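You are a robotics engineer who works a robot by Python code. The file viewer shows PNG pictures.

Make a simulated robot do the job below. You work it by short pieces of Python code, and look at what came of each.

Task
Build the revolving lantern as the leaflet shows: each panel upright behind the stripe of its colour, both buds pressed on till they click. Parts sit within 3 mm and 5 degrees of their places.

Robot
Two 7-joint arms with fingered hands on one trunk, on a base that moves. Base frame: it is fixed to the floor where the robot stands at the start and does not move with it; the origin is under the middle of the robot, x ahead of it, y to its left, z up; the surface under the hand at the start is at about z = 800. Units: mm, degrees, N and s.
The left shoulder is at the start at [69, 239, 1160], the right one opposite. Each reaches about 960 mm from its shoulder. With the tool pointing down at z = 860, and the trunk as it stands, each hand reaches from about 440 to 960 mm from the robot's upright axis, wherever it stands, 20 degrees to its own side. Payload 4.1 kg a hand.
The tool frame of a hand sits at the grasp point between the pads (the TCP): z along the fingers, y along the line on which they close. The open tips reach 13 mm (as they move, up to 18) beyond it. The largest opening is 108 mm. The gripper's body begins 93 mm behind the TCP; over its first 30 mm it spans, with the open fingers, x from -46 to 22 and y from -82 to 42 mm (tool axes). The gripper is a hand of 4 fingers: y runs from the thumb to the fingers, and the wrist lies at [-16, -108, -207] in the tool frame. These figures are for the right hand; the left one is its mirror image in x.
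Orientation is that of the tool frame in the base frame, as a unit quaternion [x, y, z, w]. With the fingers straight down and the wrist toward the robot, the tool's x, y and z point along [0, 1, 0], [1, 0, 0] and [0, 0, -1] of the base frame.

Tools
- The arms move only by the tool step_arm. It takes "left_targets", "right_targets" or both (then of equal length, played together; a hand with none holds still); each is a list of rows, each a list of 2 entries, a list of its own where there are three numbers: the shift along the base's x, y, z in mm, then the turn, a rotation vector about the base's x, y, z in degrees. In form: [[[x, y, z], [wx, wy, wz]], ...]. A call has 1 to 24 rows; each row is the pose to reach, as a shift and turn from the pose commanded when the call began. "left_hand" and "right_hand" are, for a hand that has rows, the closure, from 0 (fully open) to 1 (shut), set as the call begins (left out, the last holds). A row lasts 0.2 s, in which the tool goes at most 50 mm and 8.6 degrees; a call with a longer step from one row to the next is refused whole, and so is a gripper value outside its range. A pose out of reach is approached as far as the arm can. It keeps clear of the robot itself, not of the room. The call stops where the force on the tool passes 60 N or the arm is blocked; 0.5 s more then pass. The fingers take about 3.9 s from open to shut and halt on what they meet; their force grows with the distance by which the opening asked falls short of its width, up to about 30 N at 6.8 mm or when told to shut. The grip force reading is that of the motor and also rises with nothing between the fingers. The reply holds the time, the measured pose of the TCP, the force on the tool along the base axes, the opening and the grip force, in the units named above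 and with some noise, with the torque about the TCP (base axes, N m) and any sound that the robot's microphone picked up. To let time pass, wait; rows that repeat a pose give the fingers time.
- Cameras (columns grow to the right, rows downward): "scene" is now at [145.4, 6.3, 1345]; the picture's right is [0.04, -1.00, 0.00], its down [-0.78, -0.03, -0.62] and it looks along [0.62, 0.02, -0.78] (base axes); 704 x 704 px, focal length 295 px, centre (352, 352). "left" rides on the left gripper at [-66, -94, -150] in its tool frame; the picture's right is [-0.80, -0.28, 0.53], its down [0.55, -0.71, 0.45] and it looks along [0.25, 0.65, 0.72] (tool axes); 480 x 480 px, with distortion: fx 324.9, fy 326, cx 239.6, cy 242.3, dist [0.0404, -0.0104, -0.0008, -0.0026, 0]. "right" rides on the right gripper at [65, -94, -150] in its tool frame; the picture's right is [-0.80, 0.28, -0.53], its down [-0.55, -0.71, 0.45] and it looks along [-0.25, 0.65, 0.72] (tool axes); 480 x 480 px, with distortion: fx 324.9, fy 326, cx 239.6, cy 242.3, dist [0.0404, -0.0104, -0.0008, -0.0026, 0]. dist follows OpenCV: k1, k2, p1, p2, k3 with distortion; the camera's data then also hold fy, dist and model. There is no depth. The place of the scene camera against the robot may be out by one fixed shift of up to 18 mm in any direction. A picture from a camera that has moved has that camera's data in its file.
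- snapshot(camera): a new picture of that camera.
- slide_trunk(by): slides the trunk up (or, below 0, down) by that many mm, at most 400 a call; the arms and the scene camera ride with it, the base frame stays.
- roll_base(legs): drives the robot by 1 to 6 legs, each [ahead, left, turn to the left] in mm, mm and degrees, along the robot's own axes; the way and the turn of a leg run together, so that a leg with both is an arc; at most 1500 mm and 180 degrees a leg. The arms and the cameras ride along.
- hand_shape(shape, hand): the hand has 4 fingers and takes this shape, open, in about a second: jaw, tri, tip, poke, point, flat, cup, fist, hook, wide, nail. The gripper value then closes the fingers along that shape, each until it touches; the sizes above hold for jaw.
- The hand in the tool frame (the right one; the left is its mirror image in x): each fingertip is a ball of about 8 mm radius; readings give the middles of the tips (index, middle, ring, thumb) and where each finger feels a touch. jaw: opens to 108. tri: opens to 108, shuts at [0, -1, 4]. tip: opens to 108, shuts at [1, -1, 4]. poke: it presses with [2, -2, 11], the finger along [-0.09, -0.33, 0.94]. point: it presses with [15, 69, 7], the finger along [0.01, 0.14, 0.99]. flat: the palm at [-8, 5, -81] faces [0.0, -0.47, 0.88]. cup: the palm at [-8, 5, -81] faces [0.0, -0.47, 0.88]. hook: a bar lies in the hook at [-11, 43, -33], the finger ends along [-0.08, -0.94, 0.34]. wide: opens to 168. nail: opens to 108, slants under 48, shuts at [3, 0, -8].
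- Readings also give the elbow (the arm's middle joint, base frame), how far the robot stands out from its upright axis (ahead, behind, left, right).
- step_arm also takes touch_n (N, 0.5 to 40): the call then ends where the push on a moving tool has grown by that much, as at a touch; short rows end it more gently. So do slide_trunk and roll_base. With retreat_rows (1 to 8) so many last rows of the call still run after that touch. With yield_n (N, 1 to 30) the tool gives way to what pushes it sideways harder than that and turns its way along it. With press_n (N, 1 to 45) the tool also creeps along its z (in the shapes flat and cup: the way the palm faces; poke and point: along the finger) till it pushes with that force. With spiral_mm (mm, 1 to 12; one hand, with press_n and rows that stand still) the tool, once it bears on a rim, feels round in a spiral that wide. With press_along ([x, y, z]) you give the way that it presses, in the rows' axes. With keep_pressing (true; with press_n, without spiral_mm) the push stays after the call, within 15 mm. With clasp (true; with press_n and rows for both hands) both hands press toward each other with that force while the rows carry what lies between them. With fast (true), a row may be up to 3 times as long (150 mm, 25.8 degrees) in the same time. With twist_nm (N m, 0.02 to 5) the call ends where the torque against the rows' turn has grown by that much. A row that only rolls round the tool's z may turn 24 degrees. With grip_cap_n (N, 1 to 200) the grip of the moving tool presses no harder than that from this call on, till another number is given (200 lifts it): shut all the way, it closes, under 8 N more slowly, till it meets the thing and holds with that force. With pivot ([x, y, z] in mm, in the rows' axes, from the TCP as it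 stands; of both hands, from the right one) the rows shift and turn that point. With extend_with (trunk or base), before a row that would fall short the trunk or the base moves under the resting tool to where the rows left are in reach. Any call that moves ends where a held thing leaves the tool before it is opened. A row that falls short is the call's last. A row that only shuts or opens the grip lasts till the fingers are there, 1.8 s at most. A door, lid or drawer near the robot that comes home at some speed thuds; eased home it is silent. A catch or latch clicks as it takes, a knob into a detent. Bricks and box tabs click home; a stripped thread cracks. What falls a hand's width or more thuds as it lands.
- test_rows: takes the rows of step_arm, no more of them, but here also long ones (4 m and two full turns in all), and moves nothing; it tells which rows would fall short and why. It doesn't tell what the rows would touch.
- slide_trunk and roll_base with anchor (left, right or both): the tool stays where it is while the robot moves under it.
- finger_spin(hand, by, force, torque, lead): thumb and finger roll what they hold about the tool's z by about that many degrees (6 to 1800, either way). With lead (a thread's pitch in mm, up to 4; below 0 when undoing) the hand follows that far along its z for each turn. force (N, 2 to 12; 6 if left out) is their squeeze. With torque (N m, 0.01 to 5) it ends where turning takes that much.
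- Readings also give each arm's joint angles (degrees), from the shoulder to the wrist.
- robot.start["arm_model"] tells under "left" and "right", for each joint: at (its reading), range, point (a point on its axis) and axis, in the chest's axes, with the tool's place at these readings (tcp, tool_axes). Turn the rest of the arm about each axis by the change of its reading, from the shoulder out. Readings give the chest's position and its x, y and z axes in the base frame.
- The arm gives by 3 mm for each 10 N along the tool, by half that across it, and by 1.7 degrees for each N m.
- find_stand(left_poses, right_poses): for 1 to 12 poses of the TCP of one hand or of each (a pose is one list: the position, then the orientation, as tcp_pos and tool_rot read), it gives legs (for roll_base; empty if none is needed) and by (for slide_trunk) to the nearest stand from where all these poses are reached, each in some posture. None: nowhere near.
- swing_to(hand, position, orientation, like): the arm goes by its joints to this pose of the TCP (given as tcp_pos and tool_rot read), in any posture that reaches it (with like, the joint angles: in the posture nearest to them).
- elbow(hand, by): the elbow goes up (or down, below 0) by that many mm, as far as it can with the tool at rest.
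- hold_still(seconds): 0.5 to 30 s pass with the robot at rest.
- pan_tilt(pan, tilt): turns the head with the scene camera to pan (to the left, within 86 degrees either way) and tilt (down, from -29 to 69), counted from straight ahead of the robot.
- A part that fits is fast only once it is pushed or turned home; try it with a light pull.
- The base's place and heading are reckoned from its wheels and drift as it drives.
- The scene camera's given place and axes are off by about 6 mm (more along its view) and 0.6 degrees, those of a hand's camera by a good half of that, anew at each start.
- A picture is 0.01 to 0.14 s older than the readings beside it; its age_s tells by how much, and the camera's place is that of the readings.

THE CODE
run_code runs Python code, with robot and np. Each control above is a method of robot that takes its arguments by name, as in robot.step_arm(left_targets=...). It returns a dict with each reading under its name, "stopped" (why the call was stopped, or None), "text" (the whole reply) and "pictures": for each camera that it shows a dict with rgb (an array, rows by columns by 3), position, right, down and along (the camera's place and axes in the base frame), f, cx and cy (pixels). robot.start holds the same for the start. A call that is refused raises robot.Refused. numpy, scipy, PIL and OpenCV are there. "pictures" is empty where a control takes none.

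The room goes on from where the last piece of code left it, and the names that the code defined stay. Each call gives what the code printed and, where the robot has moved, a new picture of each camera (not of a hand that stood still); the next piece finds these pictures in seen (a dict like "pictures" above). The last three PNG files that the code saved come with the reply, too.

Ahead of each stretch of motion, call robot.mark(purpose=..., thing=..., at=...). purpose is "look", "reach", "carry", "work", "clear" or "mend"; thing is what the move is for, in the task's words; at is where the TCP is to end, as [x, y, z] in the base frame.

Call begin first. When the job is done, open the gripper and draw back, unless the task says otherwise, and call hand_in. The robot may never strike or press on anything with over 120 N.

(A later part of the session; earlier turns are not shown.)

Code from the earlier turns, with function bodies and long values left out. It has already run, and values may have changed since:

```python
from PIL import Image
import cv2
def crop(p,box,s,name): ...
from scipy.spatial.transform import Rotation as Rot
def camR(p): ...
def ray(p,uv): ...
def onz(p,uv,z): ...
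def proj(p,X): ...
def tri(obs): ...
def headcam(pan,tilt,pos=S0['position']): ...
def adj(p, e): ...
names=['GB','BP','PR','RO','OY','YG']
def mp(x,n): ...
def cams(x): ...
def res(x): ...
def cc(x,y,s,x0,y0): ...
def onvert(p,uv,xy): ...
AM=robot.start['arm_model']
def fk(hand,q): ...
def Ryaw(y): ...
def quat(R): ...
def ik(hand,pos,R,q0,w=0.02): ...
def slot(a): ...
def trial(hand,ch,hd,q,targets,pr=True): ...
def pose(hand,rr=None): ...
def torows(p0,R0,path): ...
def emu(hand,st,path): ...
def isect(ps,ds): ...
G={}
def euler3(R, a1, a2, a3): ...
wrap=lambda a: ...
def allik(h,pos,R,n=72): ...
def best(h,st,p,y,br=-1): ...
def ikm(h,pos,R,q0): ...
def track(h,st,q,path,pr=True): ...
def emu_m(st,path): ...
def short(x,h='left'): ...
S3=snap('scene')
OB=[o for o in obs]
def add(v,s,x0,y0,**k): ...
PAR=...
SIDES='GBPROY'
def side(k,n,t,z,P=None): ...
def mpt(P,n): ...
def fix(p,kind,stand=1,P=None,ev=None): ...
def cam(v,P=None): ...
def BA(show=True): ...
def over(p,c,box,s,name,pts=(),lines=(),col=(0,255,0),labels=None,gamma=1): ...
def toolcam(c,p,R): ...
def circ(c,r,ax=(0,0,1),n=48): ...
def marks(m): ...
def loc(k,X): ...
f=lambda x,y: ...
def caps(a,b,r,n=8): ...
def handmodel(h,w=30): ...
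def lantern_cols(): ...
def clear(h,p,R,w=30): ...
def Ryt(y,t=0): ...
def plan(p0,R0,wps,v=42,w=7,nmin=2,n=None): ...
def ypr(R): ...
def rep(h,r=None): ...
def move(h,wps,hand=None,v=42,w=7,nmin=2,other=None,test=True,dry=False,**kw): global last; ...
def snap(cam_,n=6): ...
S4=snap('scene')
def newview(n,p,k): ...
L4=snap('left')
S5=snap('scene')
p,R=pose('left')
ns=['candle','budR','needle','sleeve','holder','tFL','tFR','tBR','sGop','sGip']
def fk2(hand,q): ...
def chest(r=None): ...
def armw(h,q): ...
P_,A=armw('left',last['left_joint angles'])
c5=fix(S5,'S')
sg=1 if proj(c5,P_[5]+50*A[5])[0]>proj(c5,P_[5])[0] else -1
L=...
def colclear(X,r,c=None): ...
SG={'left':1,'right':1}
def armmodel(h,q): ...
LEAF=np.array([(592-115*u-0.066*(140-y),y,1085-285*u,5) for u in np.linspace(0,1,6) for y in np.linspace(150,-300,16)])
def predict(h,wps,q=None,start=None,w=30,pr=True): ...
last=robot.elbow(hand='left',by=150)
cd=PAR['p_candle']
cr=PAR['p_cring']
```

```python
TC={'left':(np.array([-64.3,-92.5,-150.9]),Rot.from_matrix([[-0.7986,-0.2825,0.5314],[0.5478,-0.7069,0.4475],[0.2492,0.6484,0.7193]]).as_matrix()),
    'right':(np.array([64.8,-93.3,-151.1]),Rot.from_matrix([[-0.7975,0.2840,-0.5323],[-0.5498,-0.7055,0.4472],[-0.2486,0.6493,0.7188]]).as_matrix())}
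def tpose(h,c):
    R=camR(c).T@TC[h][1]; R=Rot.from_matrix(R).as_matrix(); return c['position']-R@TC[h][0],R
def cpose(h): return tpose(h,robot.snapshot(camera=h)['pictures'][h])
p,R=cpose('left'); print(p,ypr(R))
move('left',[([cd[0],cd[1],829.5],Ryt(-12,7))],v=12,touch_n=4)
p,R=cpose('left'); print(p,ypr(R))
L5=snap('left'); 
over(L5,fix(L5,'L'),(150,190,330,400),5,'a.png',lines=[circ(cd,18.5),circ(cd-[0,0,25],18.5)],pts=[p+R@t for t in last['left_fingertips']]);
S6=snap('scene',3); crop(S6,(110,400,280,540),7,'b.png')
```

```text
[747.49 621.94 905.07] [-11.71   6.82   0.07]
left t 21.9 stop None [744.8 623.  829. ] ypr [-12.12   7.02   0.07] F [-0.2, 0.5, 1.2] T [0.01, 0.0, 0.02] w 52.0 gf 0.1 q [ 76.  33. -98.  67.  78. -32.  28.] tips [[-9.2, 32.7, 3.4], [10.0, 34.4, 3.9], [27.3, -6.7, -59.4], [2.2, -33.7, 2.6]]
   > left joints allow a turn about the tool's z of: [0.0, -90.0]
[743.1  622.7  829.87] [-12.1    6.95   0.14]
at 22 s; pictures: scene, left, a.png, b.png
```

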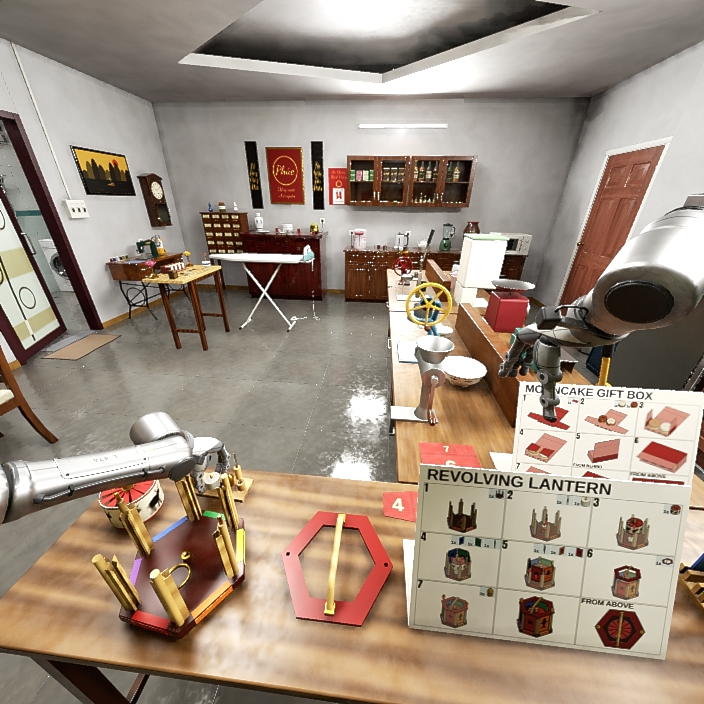

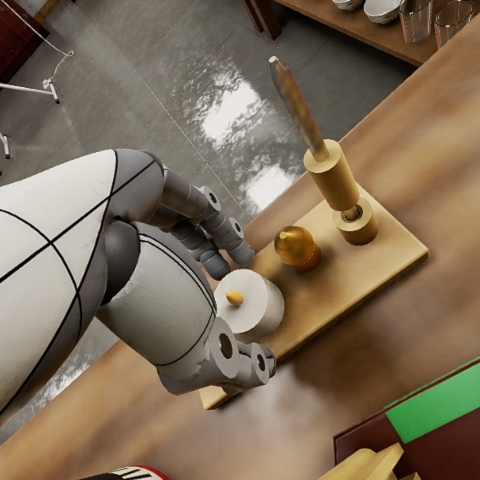

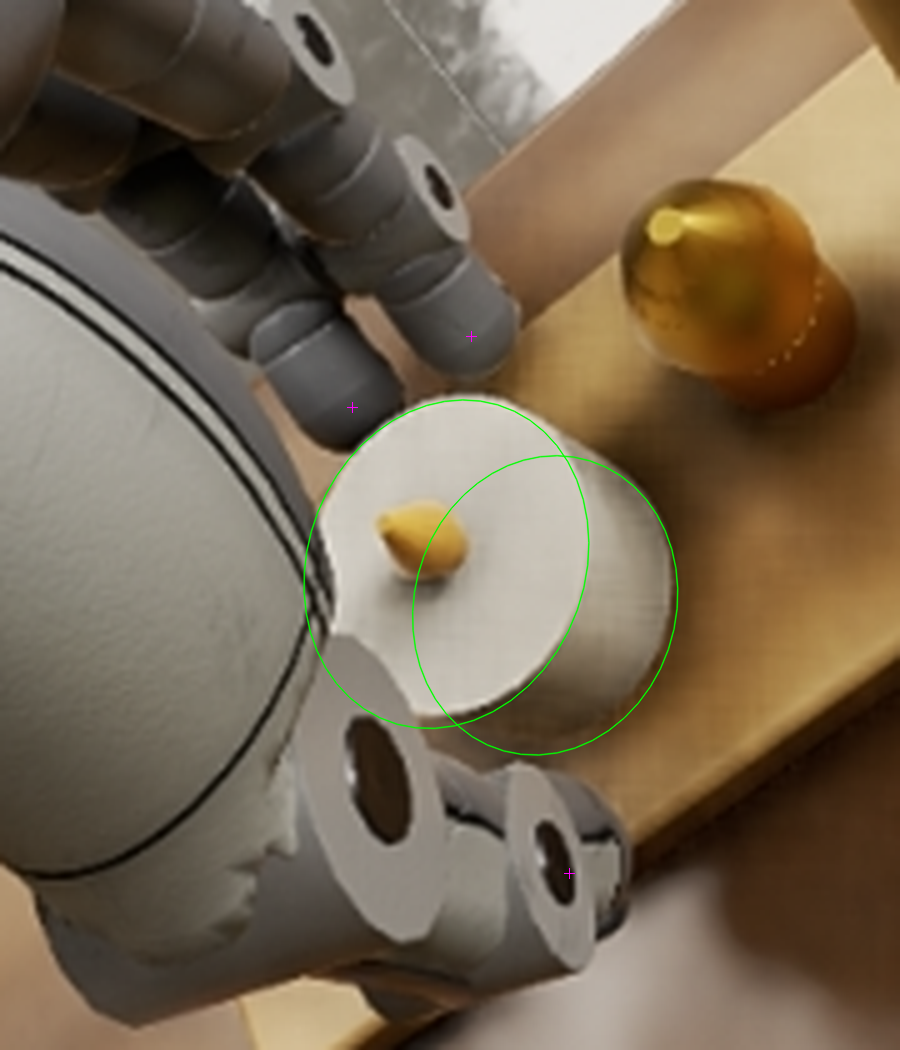

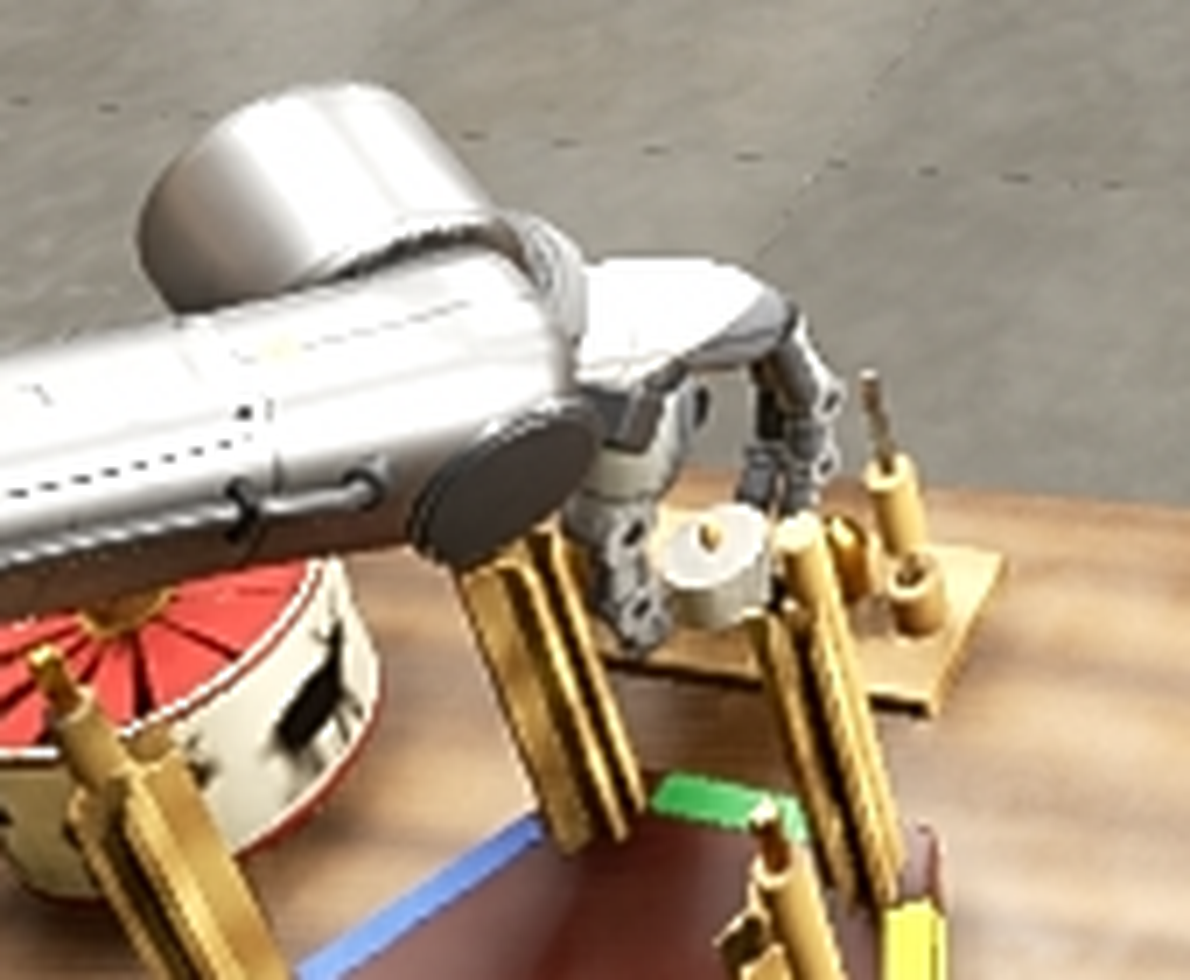

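```python
def step(h,rows,hand=None,**kw):
    global last
    a={h+'_targets':[[list(map(float,r[:3])),list(map(float,r[3:6])) if len(r)>3 else [0,0,0]] for r in rows]}
    if hand is not None: a[h+'_hand']=hand
    last=robot.step_arm(**a,**kw); rep(h); return last
step('left',[[2.5,0,-0.5]]*4,hand=1.0,grip_cap_n=8)
L6=snap('left'); p,R=tpose('left',L6); print(p)
over(L6,fix(L6,'L'),(150,190,330,400),4,'a.png',lines=[circ(cd,18.2),circ(cd-[0,0,24],18.2)],pts=[p+R@t for t in last['left_fingertips']]);
crop(L5,(240,45,440,285),6,'b.png')
crop(L5,(190,370,440,460),5,'c.png')
```

```text
left t 23.2 stop None [746.6 624.2 828.9] ypr [-12.12   7.02   0.07] F [0.3, -0.6, 0.0] T [0.0, 0.01, 0.02] w 39.7 gf 0.1 q [ 76.  32. -98.  66.  79. -32.  27.] tips [[-8.7, 28.2, 4.0], [9.6, 31.5, 3.6], [27.3, -6.7, -59.4], [0.7, -22.8, 2.4]]
   > left_mean force: [0.43, -0.2, 0.23]
   > right_mean force: [-0.09, -0.13, -0.01]
   > left joints allow a turn about the tool's z of: [0.0, -90.0]
[745.12 624.19 826.63]
at 23 s; pictures: scene, left, a.png, b.png, c.png
```

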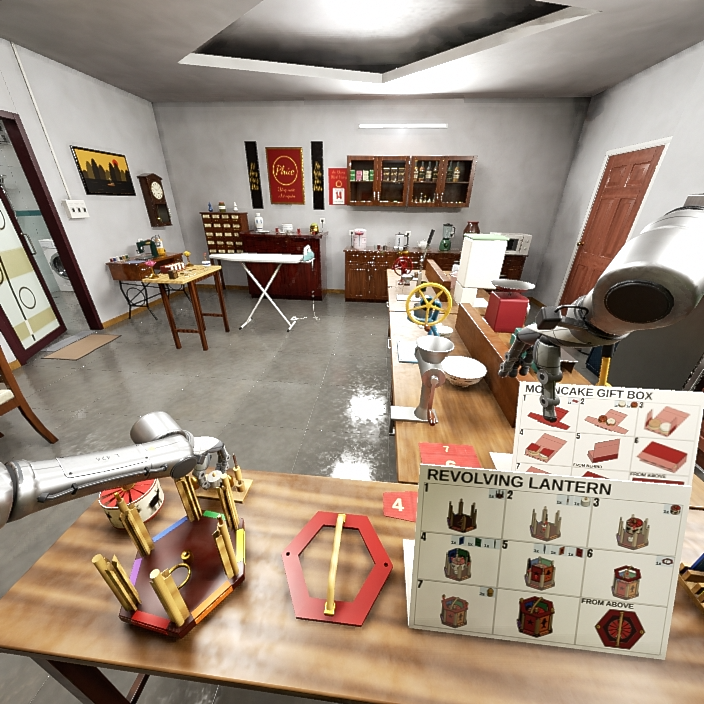

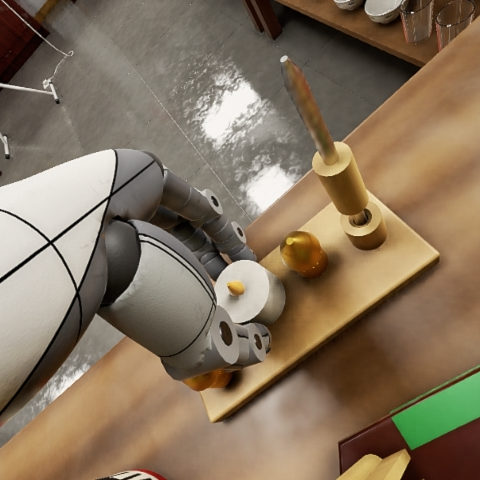

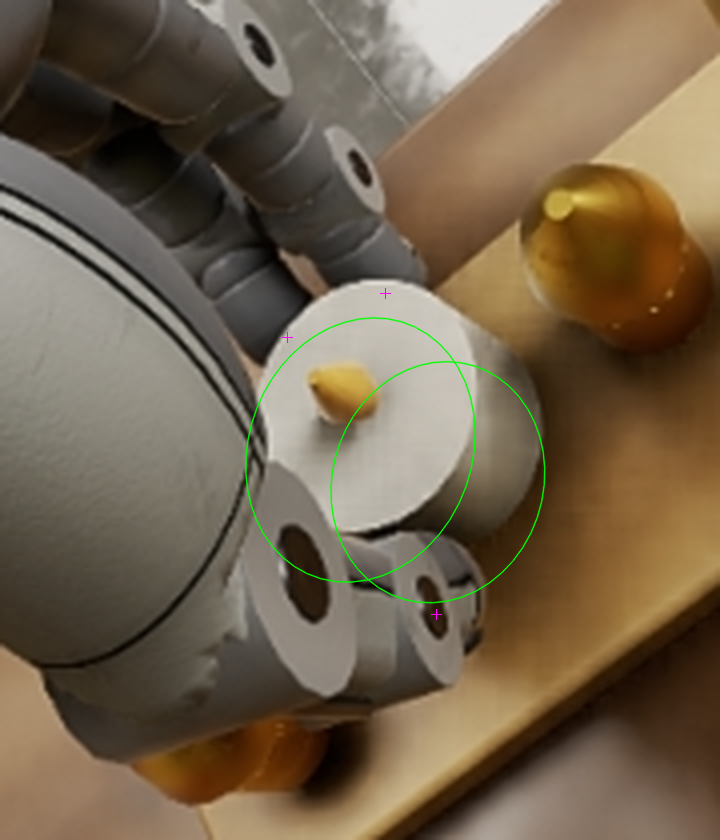

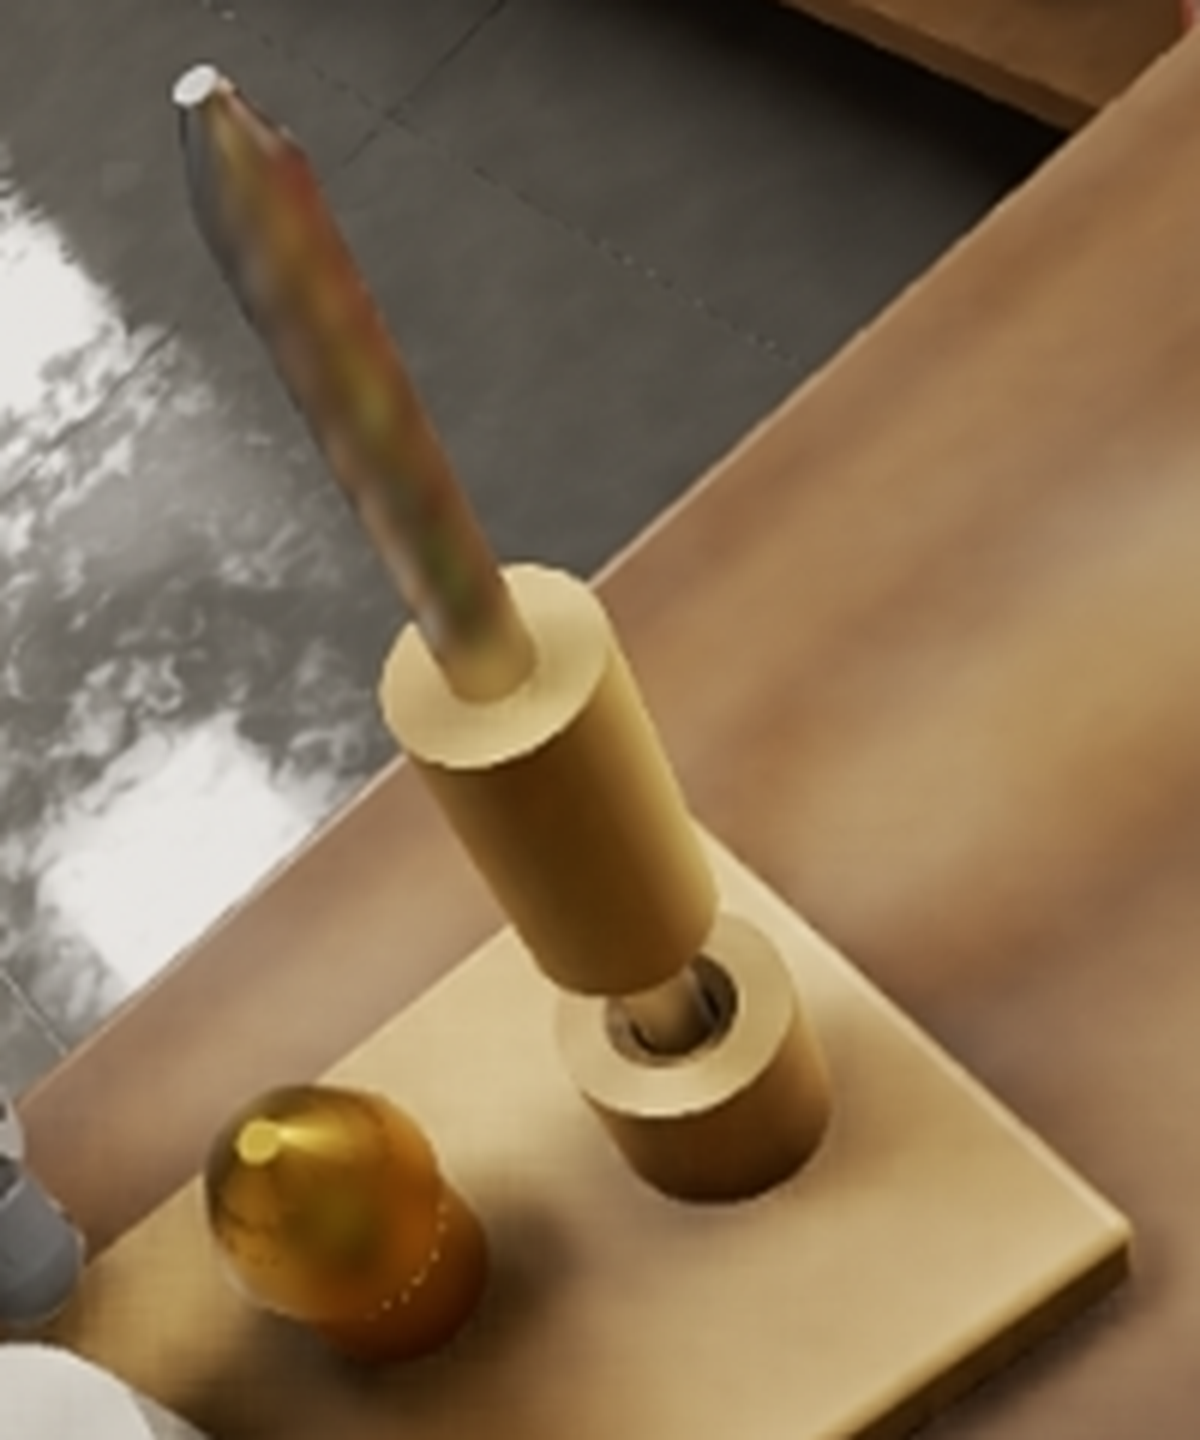

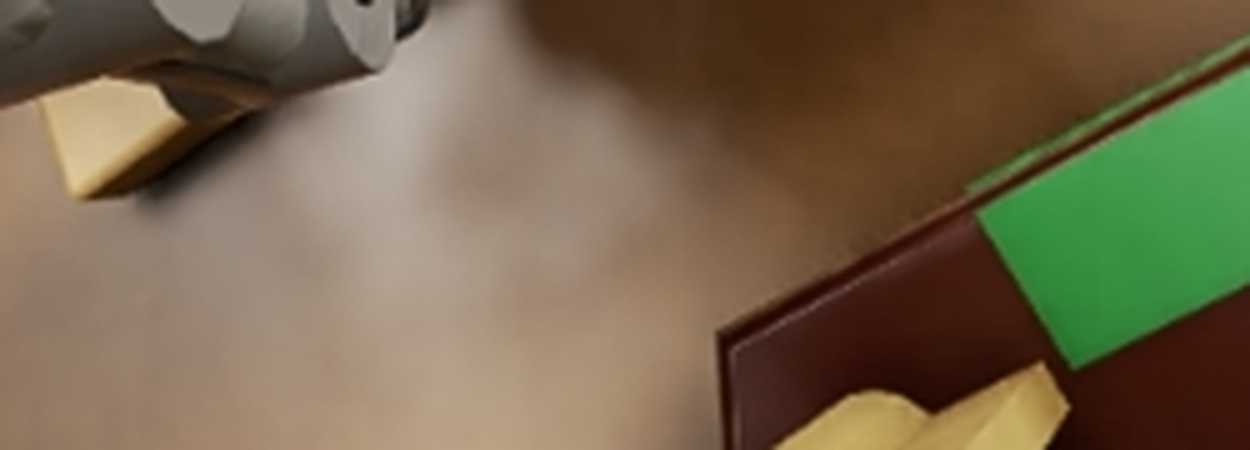

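```python
S7=snap('scene',3)
a=over(S6,None,(170,440,270,520),7,None) if False else None
def pair(A,B,box,s,name):
    ims=[Image.fromarray(p['rgb']).crop(box) for p in(A,B)]; ims=[i.resize((int(i.width*s),int(i.height*s)),Image.LANCZOS) for i in ims]
    Image.fromarray(np.hstack([np.array(i) for i in ims])).save(name)
pair(S6,S7,(170,440,270,530),7,'a.png')
def flow(A,B,pts,w=15):
    g=lambda p:cv2.cvtColor(p['rgb'],cv2.COLOR_RGB2GRAY); a=np.array(pts,np.float32).reshape(-1,1,2)-.5
    b,st,er=cv2.calcOpticalFlowPyrLK(g(A),g(B),a,None,winSize=(w,w),maxLevel=2); return (b-a).reshape(-1,2)
pts=[(334,437),(385,412),(405,444),(428,251),(206,409),(273,59),(283,235),(385,25)]
zs=[825,825,825,810,810,933,846,300]
for u,z,f_ in zip(pts,zs,flow(L5,L6,pts)): print(u,f_,proj(fix(L6,'L'),onz(fix(L5,'L'),u,z))-u)
print(flow(S6,S7,[(252,479),(242,499),(234,454),(187,555)],7))
print(last['text'])
```

```text
(334, 437) [4.75 5.53] [3.89 3.3 ]
(385, 412) [6.14 4.92] [5.53 2.71]
(405, 444) [6.7  6.23] [6.49 3.86]
(428, 251) [11.17  4.27] [ 5.58 -1.83]
(206, 409) [ 6.62 12.44] [0.27 1.84]
(273, 59) [11.19 -0.17] [  3.03 -11.91]
(283, 235) [6.49 5.59] [ 1.88 -1.98]
(385, 25) [ 0.45 -0.36] [ 0.69 -2.14]
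[[-0.04  0.8 ]
 [-0.16  1.02]
 [-0.66  0.42]
 [-0.02  0.01]]
time_s: 23.2
left_tcp_pos: [746.6, 624.2, 828.9]
left_tool_rot: [0.776, 0.627, -0.038, -0.048]
left_contact_force: [0.3, -0.6, 0.0]
left_mean force: [0.43, -0.2, 0.23]
left_ft_torque: [0.0, 0.01, 0.02]
left_gripper_width: 39.7
left_finger_force: 0.1
left_shape: tri
left_fingertips: [[-8.7, 28.2, 4.0], [9.6, 31.5, 3.6], [27.3, -6.7, -59.4], [0.7, -22.8, 2.4]]
left_joint angles: [75.9, 32.5, -98.0, 65.9, 78.7, -32.3, 26.6]
left_elbow: [359.0, 712.3, 1191.1]
right_tcp_pos: [640.1, -21.6, 1200.5]
right_tool_rot: [0.707, 0.707, -0.001, 0.0]
right_contact_force: [0.1, 0.3, 0.1]
right_mean force: [-0.09, -0.13, -0.01]
right_ft_torque: [-0.02, 0.03, 0.0]
right_gripper_width: 107.9
right_finger_force: 0.1
right_shape: jaw
right_fingertips: [[9.5, 61.4, 4.2], [-9.7, 61.9, 3.6], [-28.1, 62.5, 0.0], [-6.8, -61.0, 1.4]]
right_joint angles: [66.1, 116.2, -52.7, 118.6, -91.1, 67.2, -131.7]
right_elbow: [308.6, -287.9, 1406.8]
left joints allow a turn about the tool's z of: [0.0, -90.0]
trunk travel left (down, up): [-756.0, 184.0]
robot x, y, heading: [41.4, 244.0, 20.0]
stands out: [862.0, 289.0, 414.0, 673.0]
chest position: [48.7, 246.1, 1247.9]
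chest axes: [[0.9396, 0.3421, -0.0038], [-0.3421, 0.9396, 0.0014], [0.0041, 0.0, 1.0]]
head pan, tilt: [-18.1, 26.0]
at 23 s; pictures: a.png
```

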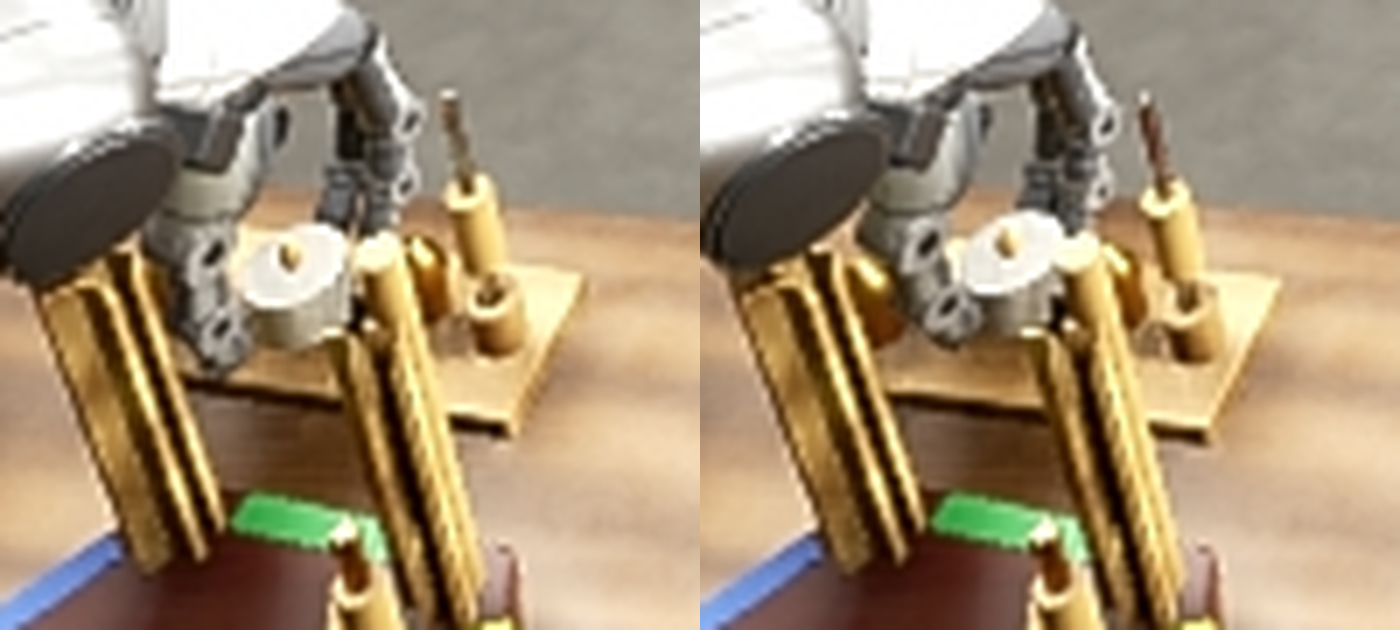

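```python
step('left',[[1,0,2.5]]*4,hand=1.0,grip_cap_n=9)
L7=snap('left'); p,R=tpose('left',L7); print(p)
pair(L6,L7,(180,190,340,430),4,'a.png')
for u,z,f_ in zip(pts,zs,flow(L5,L7,pts)): print(u,f_,proj(fix(L7,'L'),onz(fix(L5,'L'),u,z))-u)
```

```text
left t 24.6 stop None [748.7 623.9 832.4] ypr [-12.12   7.02   0.07] F [0.3, 0.2, 0.2] T [-0.01, 0.02, 0.01] w 33.6 gf 9.0 q [ 76.  33. -98.  66.  79. -33.  26.] tips [[-9.2, 28.7, 5.3], [10.1, 25.4, 2.5], [27.6, -6.9, -66.5], [-0.1, -17.8, 1.7]]
   > left_mean force: [-0.35, -0.24, -0.24]
   > left_touch: [[-7.5, 24.6, 5.1], [5.7, 20.2, 3.7], -, [-0.7, -11.1, 2.4]]
   > right_mean force: [0.11, 0.06, -0.05]
   > left joints allow a turn about the tool's z of: [0.0, -90.0]
[747.73 622.96 830.4 ]
(334, 437) [7.58 7.56] [8.32 9.96]
(385, 412) [8.16 7.69] [9.61 9.84]
(405, 444) [8.75 8.62] [10.61 11.03]
(428, 251) [12.26  8.63] [8.32 5.61]
(206, 409) [10.3  14.31] [4.41 7.12]
(273, 59) [5.59 4.26] [10.95  5.73]
(283, 235) [9.13 9.76] [5.92 5.39]
(385, 25) [1.31 0.94] [0.97 0.8 ]
at 25 s; pictures: scene, left, a.png
```

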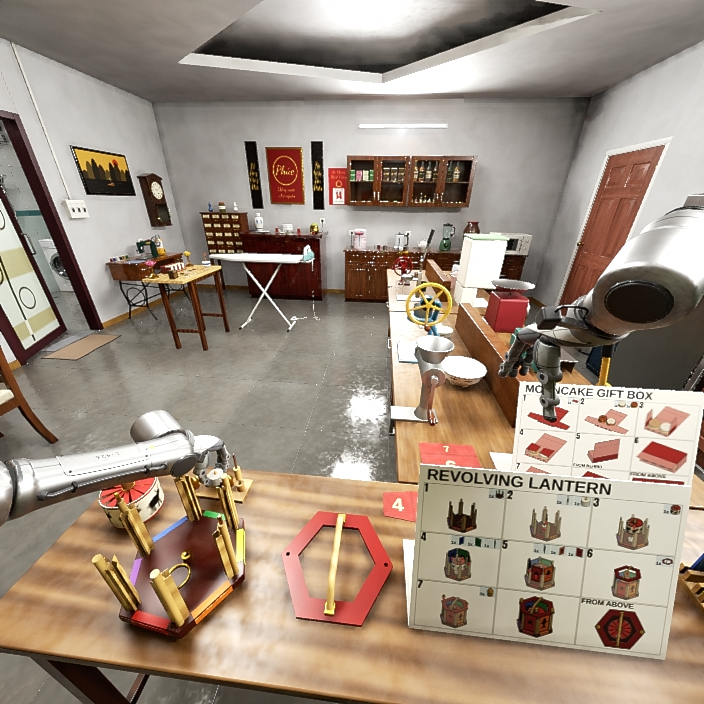

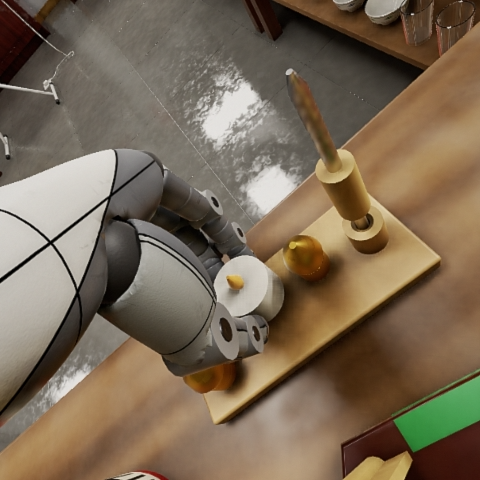

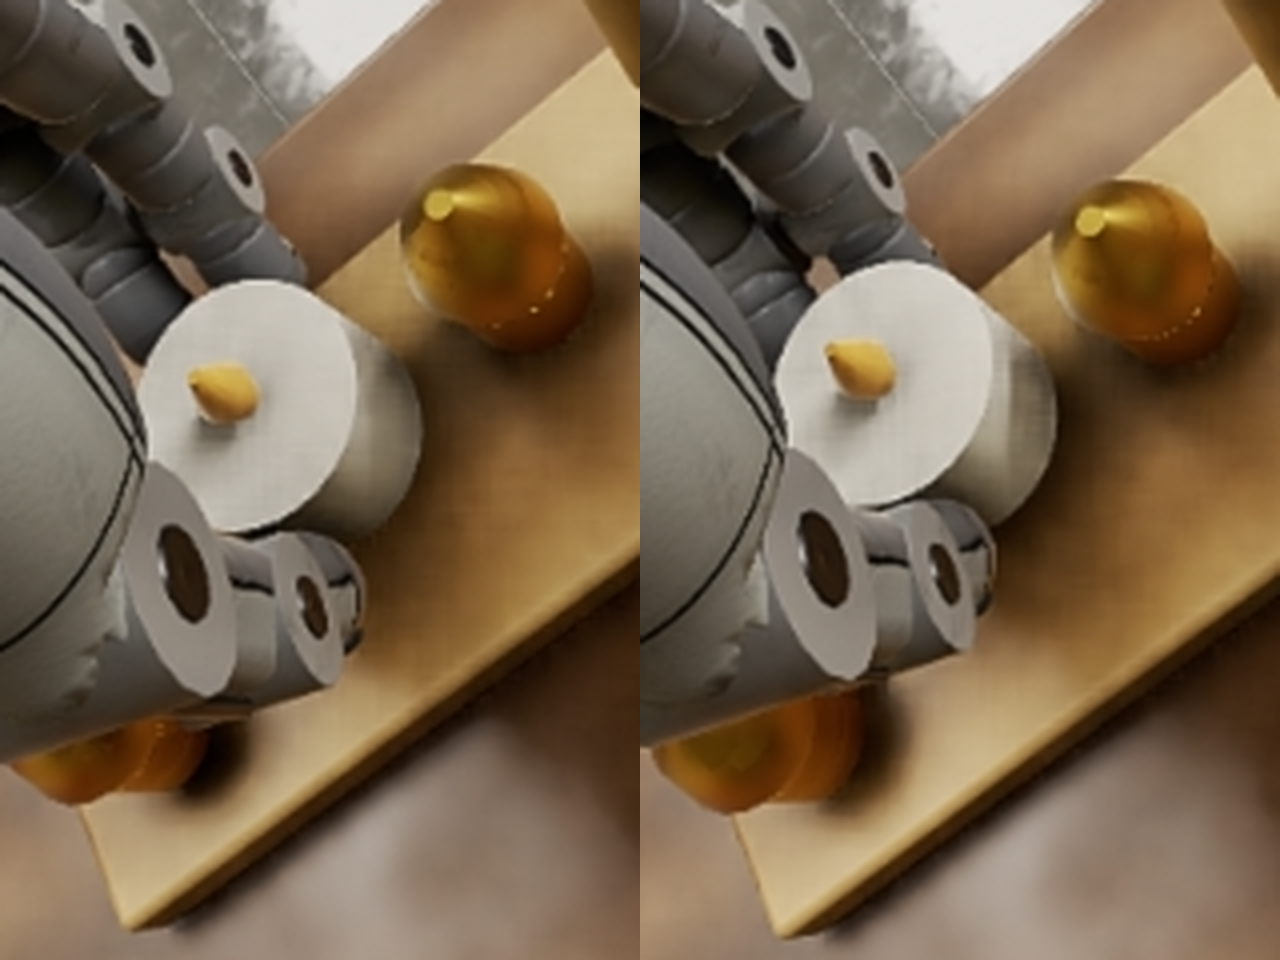

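```python
newview('L5',L5,'L')
add('L5',6,240,45,needle=(196,86),sleeve=(496,666),holder=(675,1012),tFR=(1131,1228),budR=(259,1142))
add('L5',5,190,370,tFL=(76,196),sGop=(977,212),sGip=(1074,371))
OB[:]=[o for o in OB if not(o[1]=='budR' and o[0] in('R2','L1'))]
robot.mark(purpose="carry",thing="candle",at=[524,594,848])
Rp=Ryt(-85,7); off=Rp@[-0.5,6.8,3]
tgt=np.array([cr[0]-off[0],cr[1]-off[1],0])
predict('left',[([748,624,980],Ryt(-12,7)),([660,595,1035],Ryt(-45,7)),(tgt+[0,0,1010],Rp),(tgt+[0,0,846],Rp)],w=45)
move('left',[([748,624,870],Ryt(-12,7)),([742,620,985],Ryt(-16,7)),([650,598,1040],Ryt(-48,7)),(tgt+[0,0,1010],Rp),(tgt+[0,0,985],Rp)])
L8=snap('left'); newview('L8',L8,'L')
```

```text
pred [748. 624. 980.] [ 87.  41. -94.  77.  86. -43.  26.] elbow [ 348.  737. 1288.] arm 36 hand 24 leaflet 412
  pred [ 660.  595. 1035.] [ 88.  53. -85.  93. 103. -49. -10.] elbow [ 298.  784. 1319.] arm 175 hand 24 leaflet 426
  pred [ 524.  594. 1010.] [ 81.  63. -79. 110. 116. -60. -50.] elbow [ 234.  829. 1303.] arm 184 hand 42 leaflet 451
  pred [524. 594. 846.] [ 69.  54. -86. 102. 105. -49. -56.] elbow [ 255.  815. 1213.] arm 26 hand 10 leaflet 439
left t 28.4 stop None [521.8 592.2 984.4] ypr [-85.18   7.12  -0.04] F [-0.7, -0.4, -1.2] T [0.0, -0.01, -0.04] w 29.7 gf 8.9 q [ 79.  62. -80. 110. 114. -58. -49.] tips [[-9.8, 28.6, 4.7], [10.5, 24.3, 3.3], [27.5, -5.8, -71.4], [0.5, -18.1, 3.1]]
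   > left_touch: [[-7.5, 23.2, 5.0], [6.4, 19.2, 3.4], -, [-1.2, -11.4, 2.4]]
   > left joints allow a turn about the tool's z of: [150.0, -180.0]
at 28 s; pictures: scene, left
```

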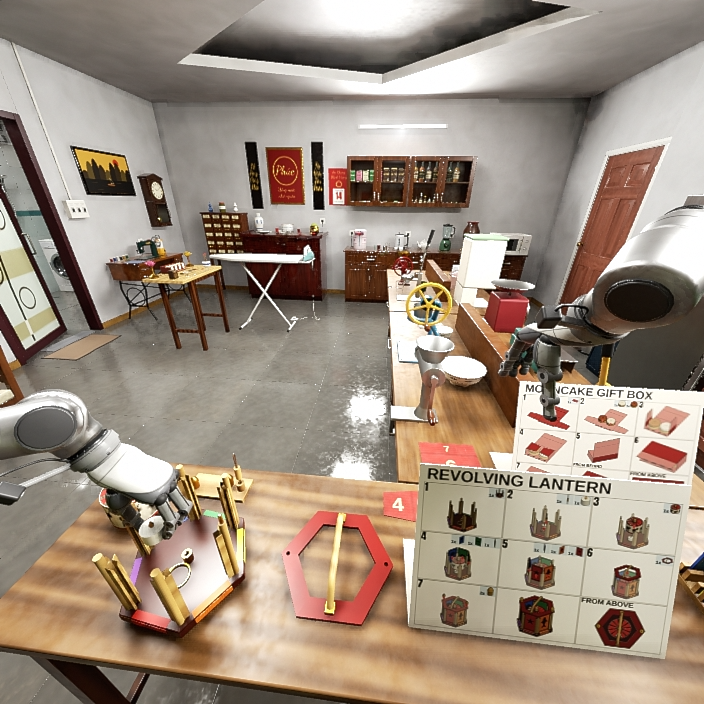

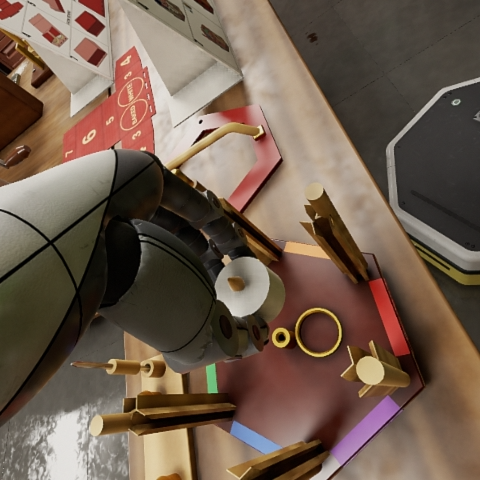

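```python
STR=['s'+k+a+b for k in SIDES for a in 'io' for b in 'pm']
ns=names+['sock','cring','hR']+STR
over(L8,cam('L8'),(190,170,440,480),5,'a.png',pts=[mpt(PAR,n) for n in ns],gamma=.7);
over(L8,cam('L8'),(60,340,260,480),6,'b.png',pts=[mpt(PAR,n) for n in ns],gamma=.7);
S8=snap('scene',3); p,R=pose('left'); X,r_=handmodel('left',36); c8=fix(S8,'S')
over(S8,c8,(0,380,220,560),6,'c.png',lines=[circ(x,rr,x-c8['position'],12) for x,rr in zip(X@R.T+p,r_)]);
```

```text
at 28 s; pictures: a.png, b.png, c.png
```

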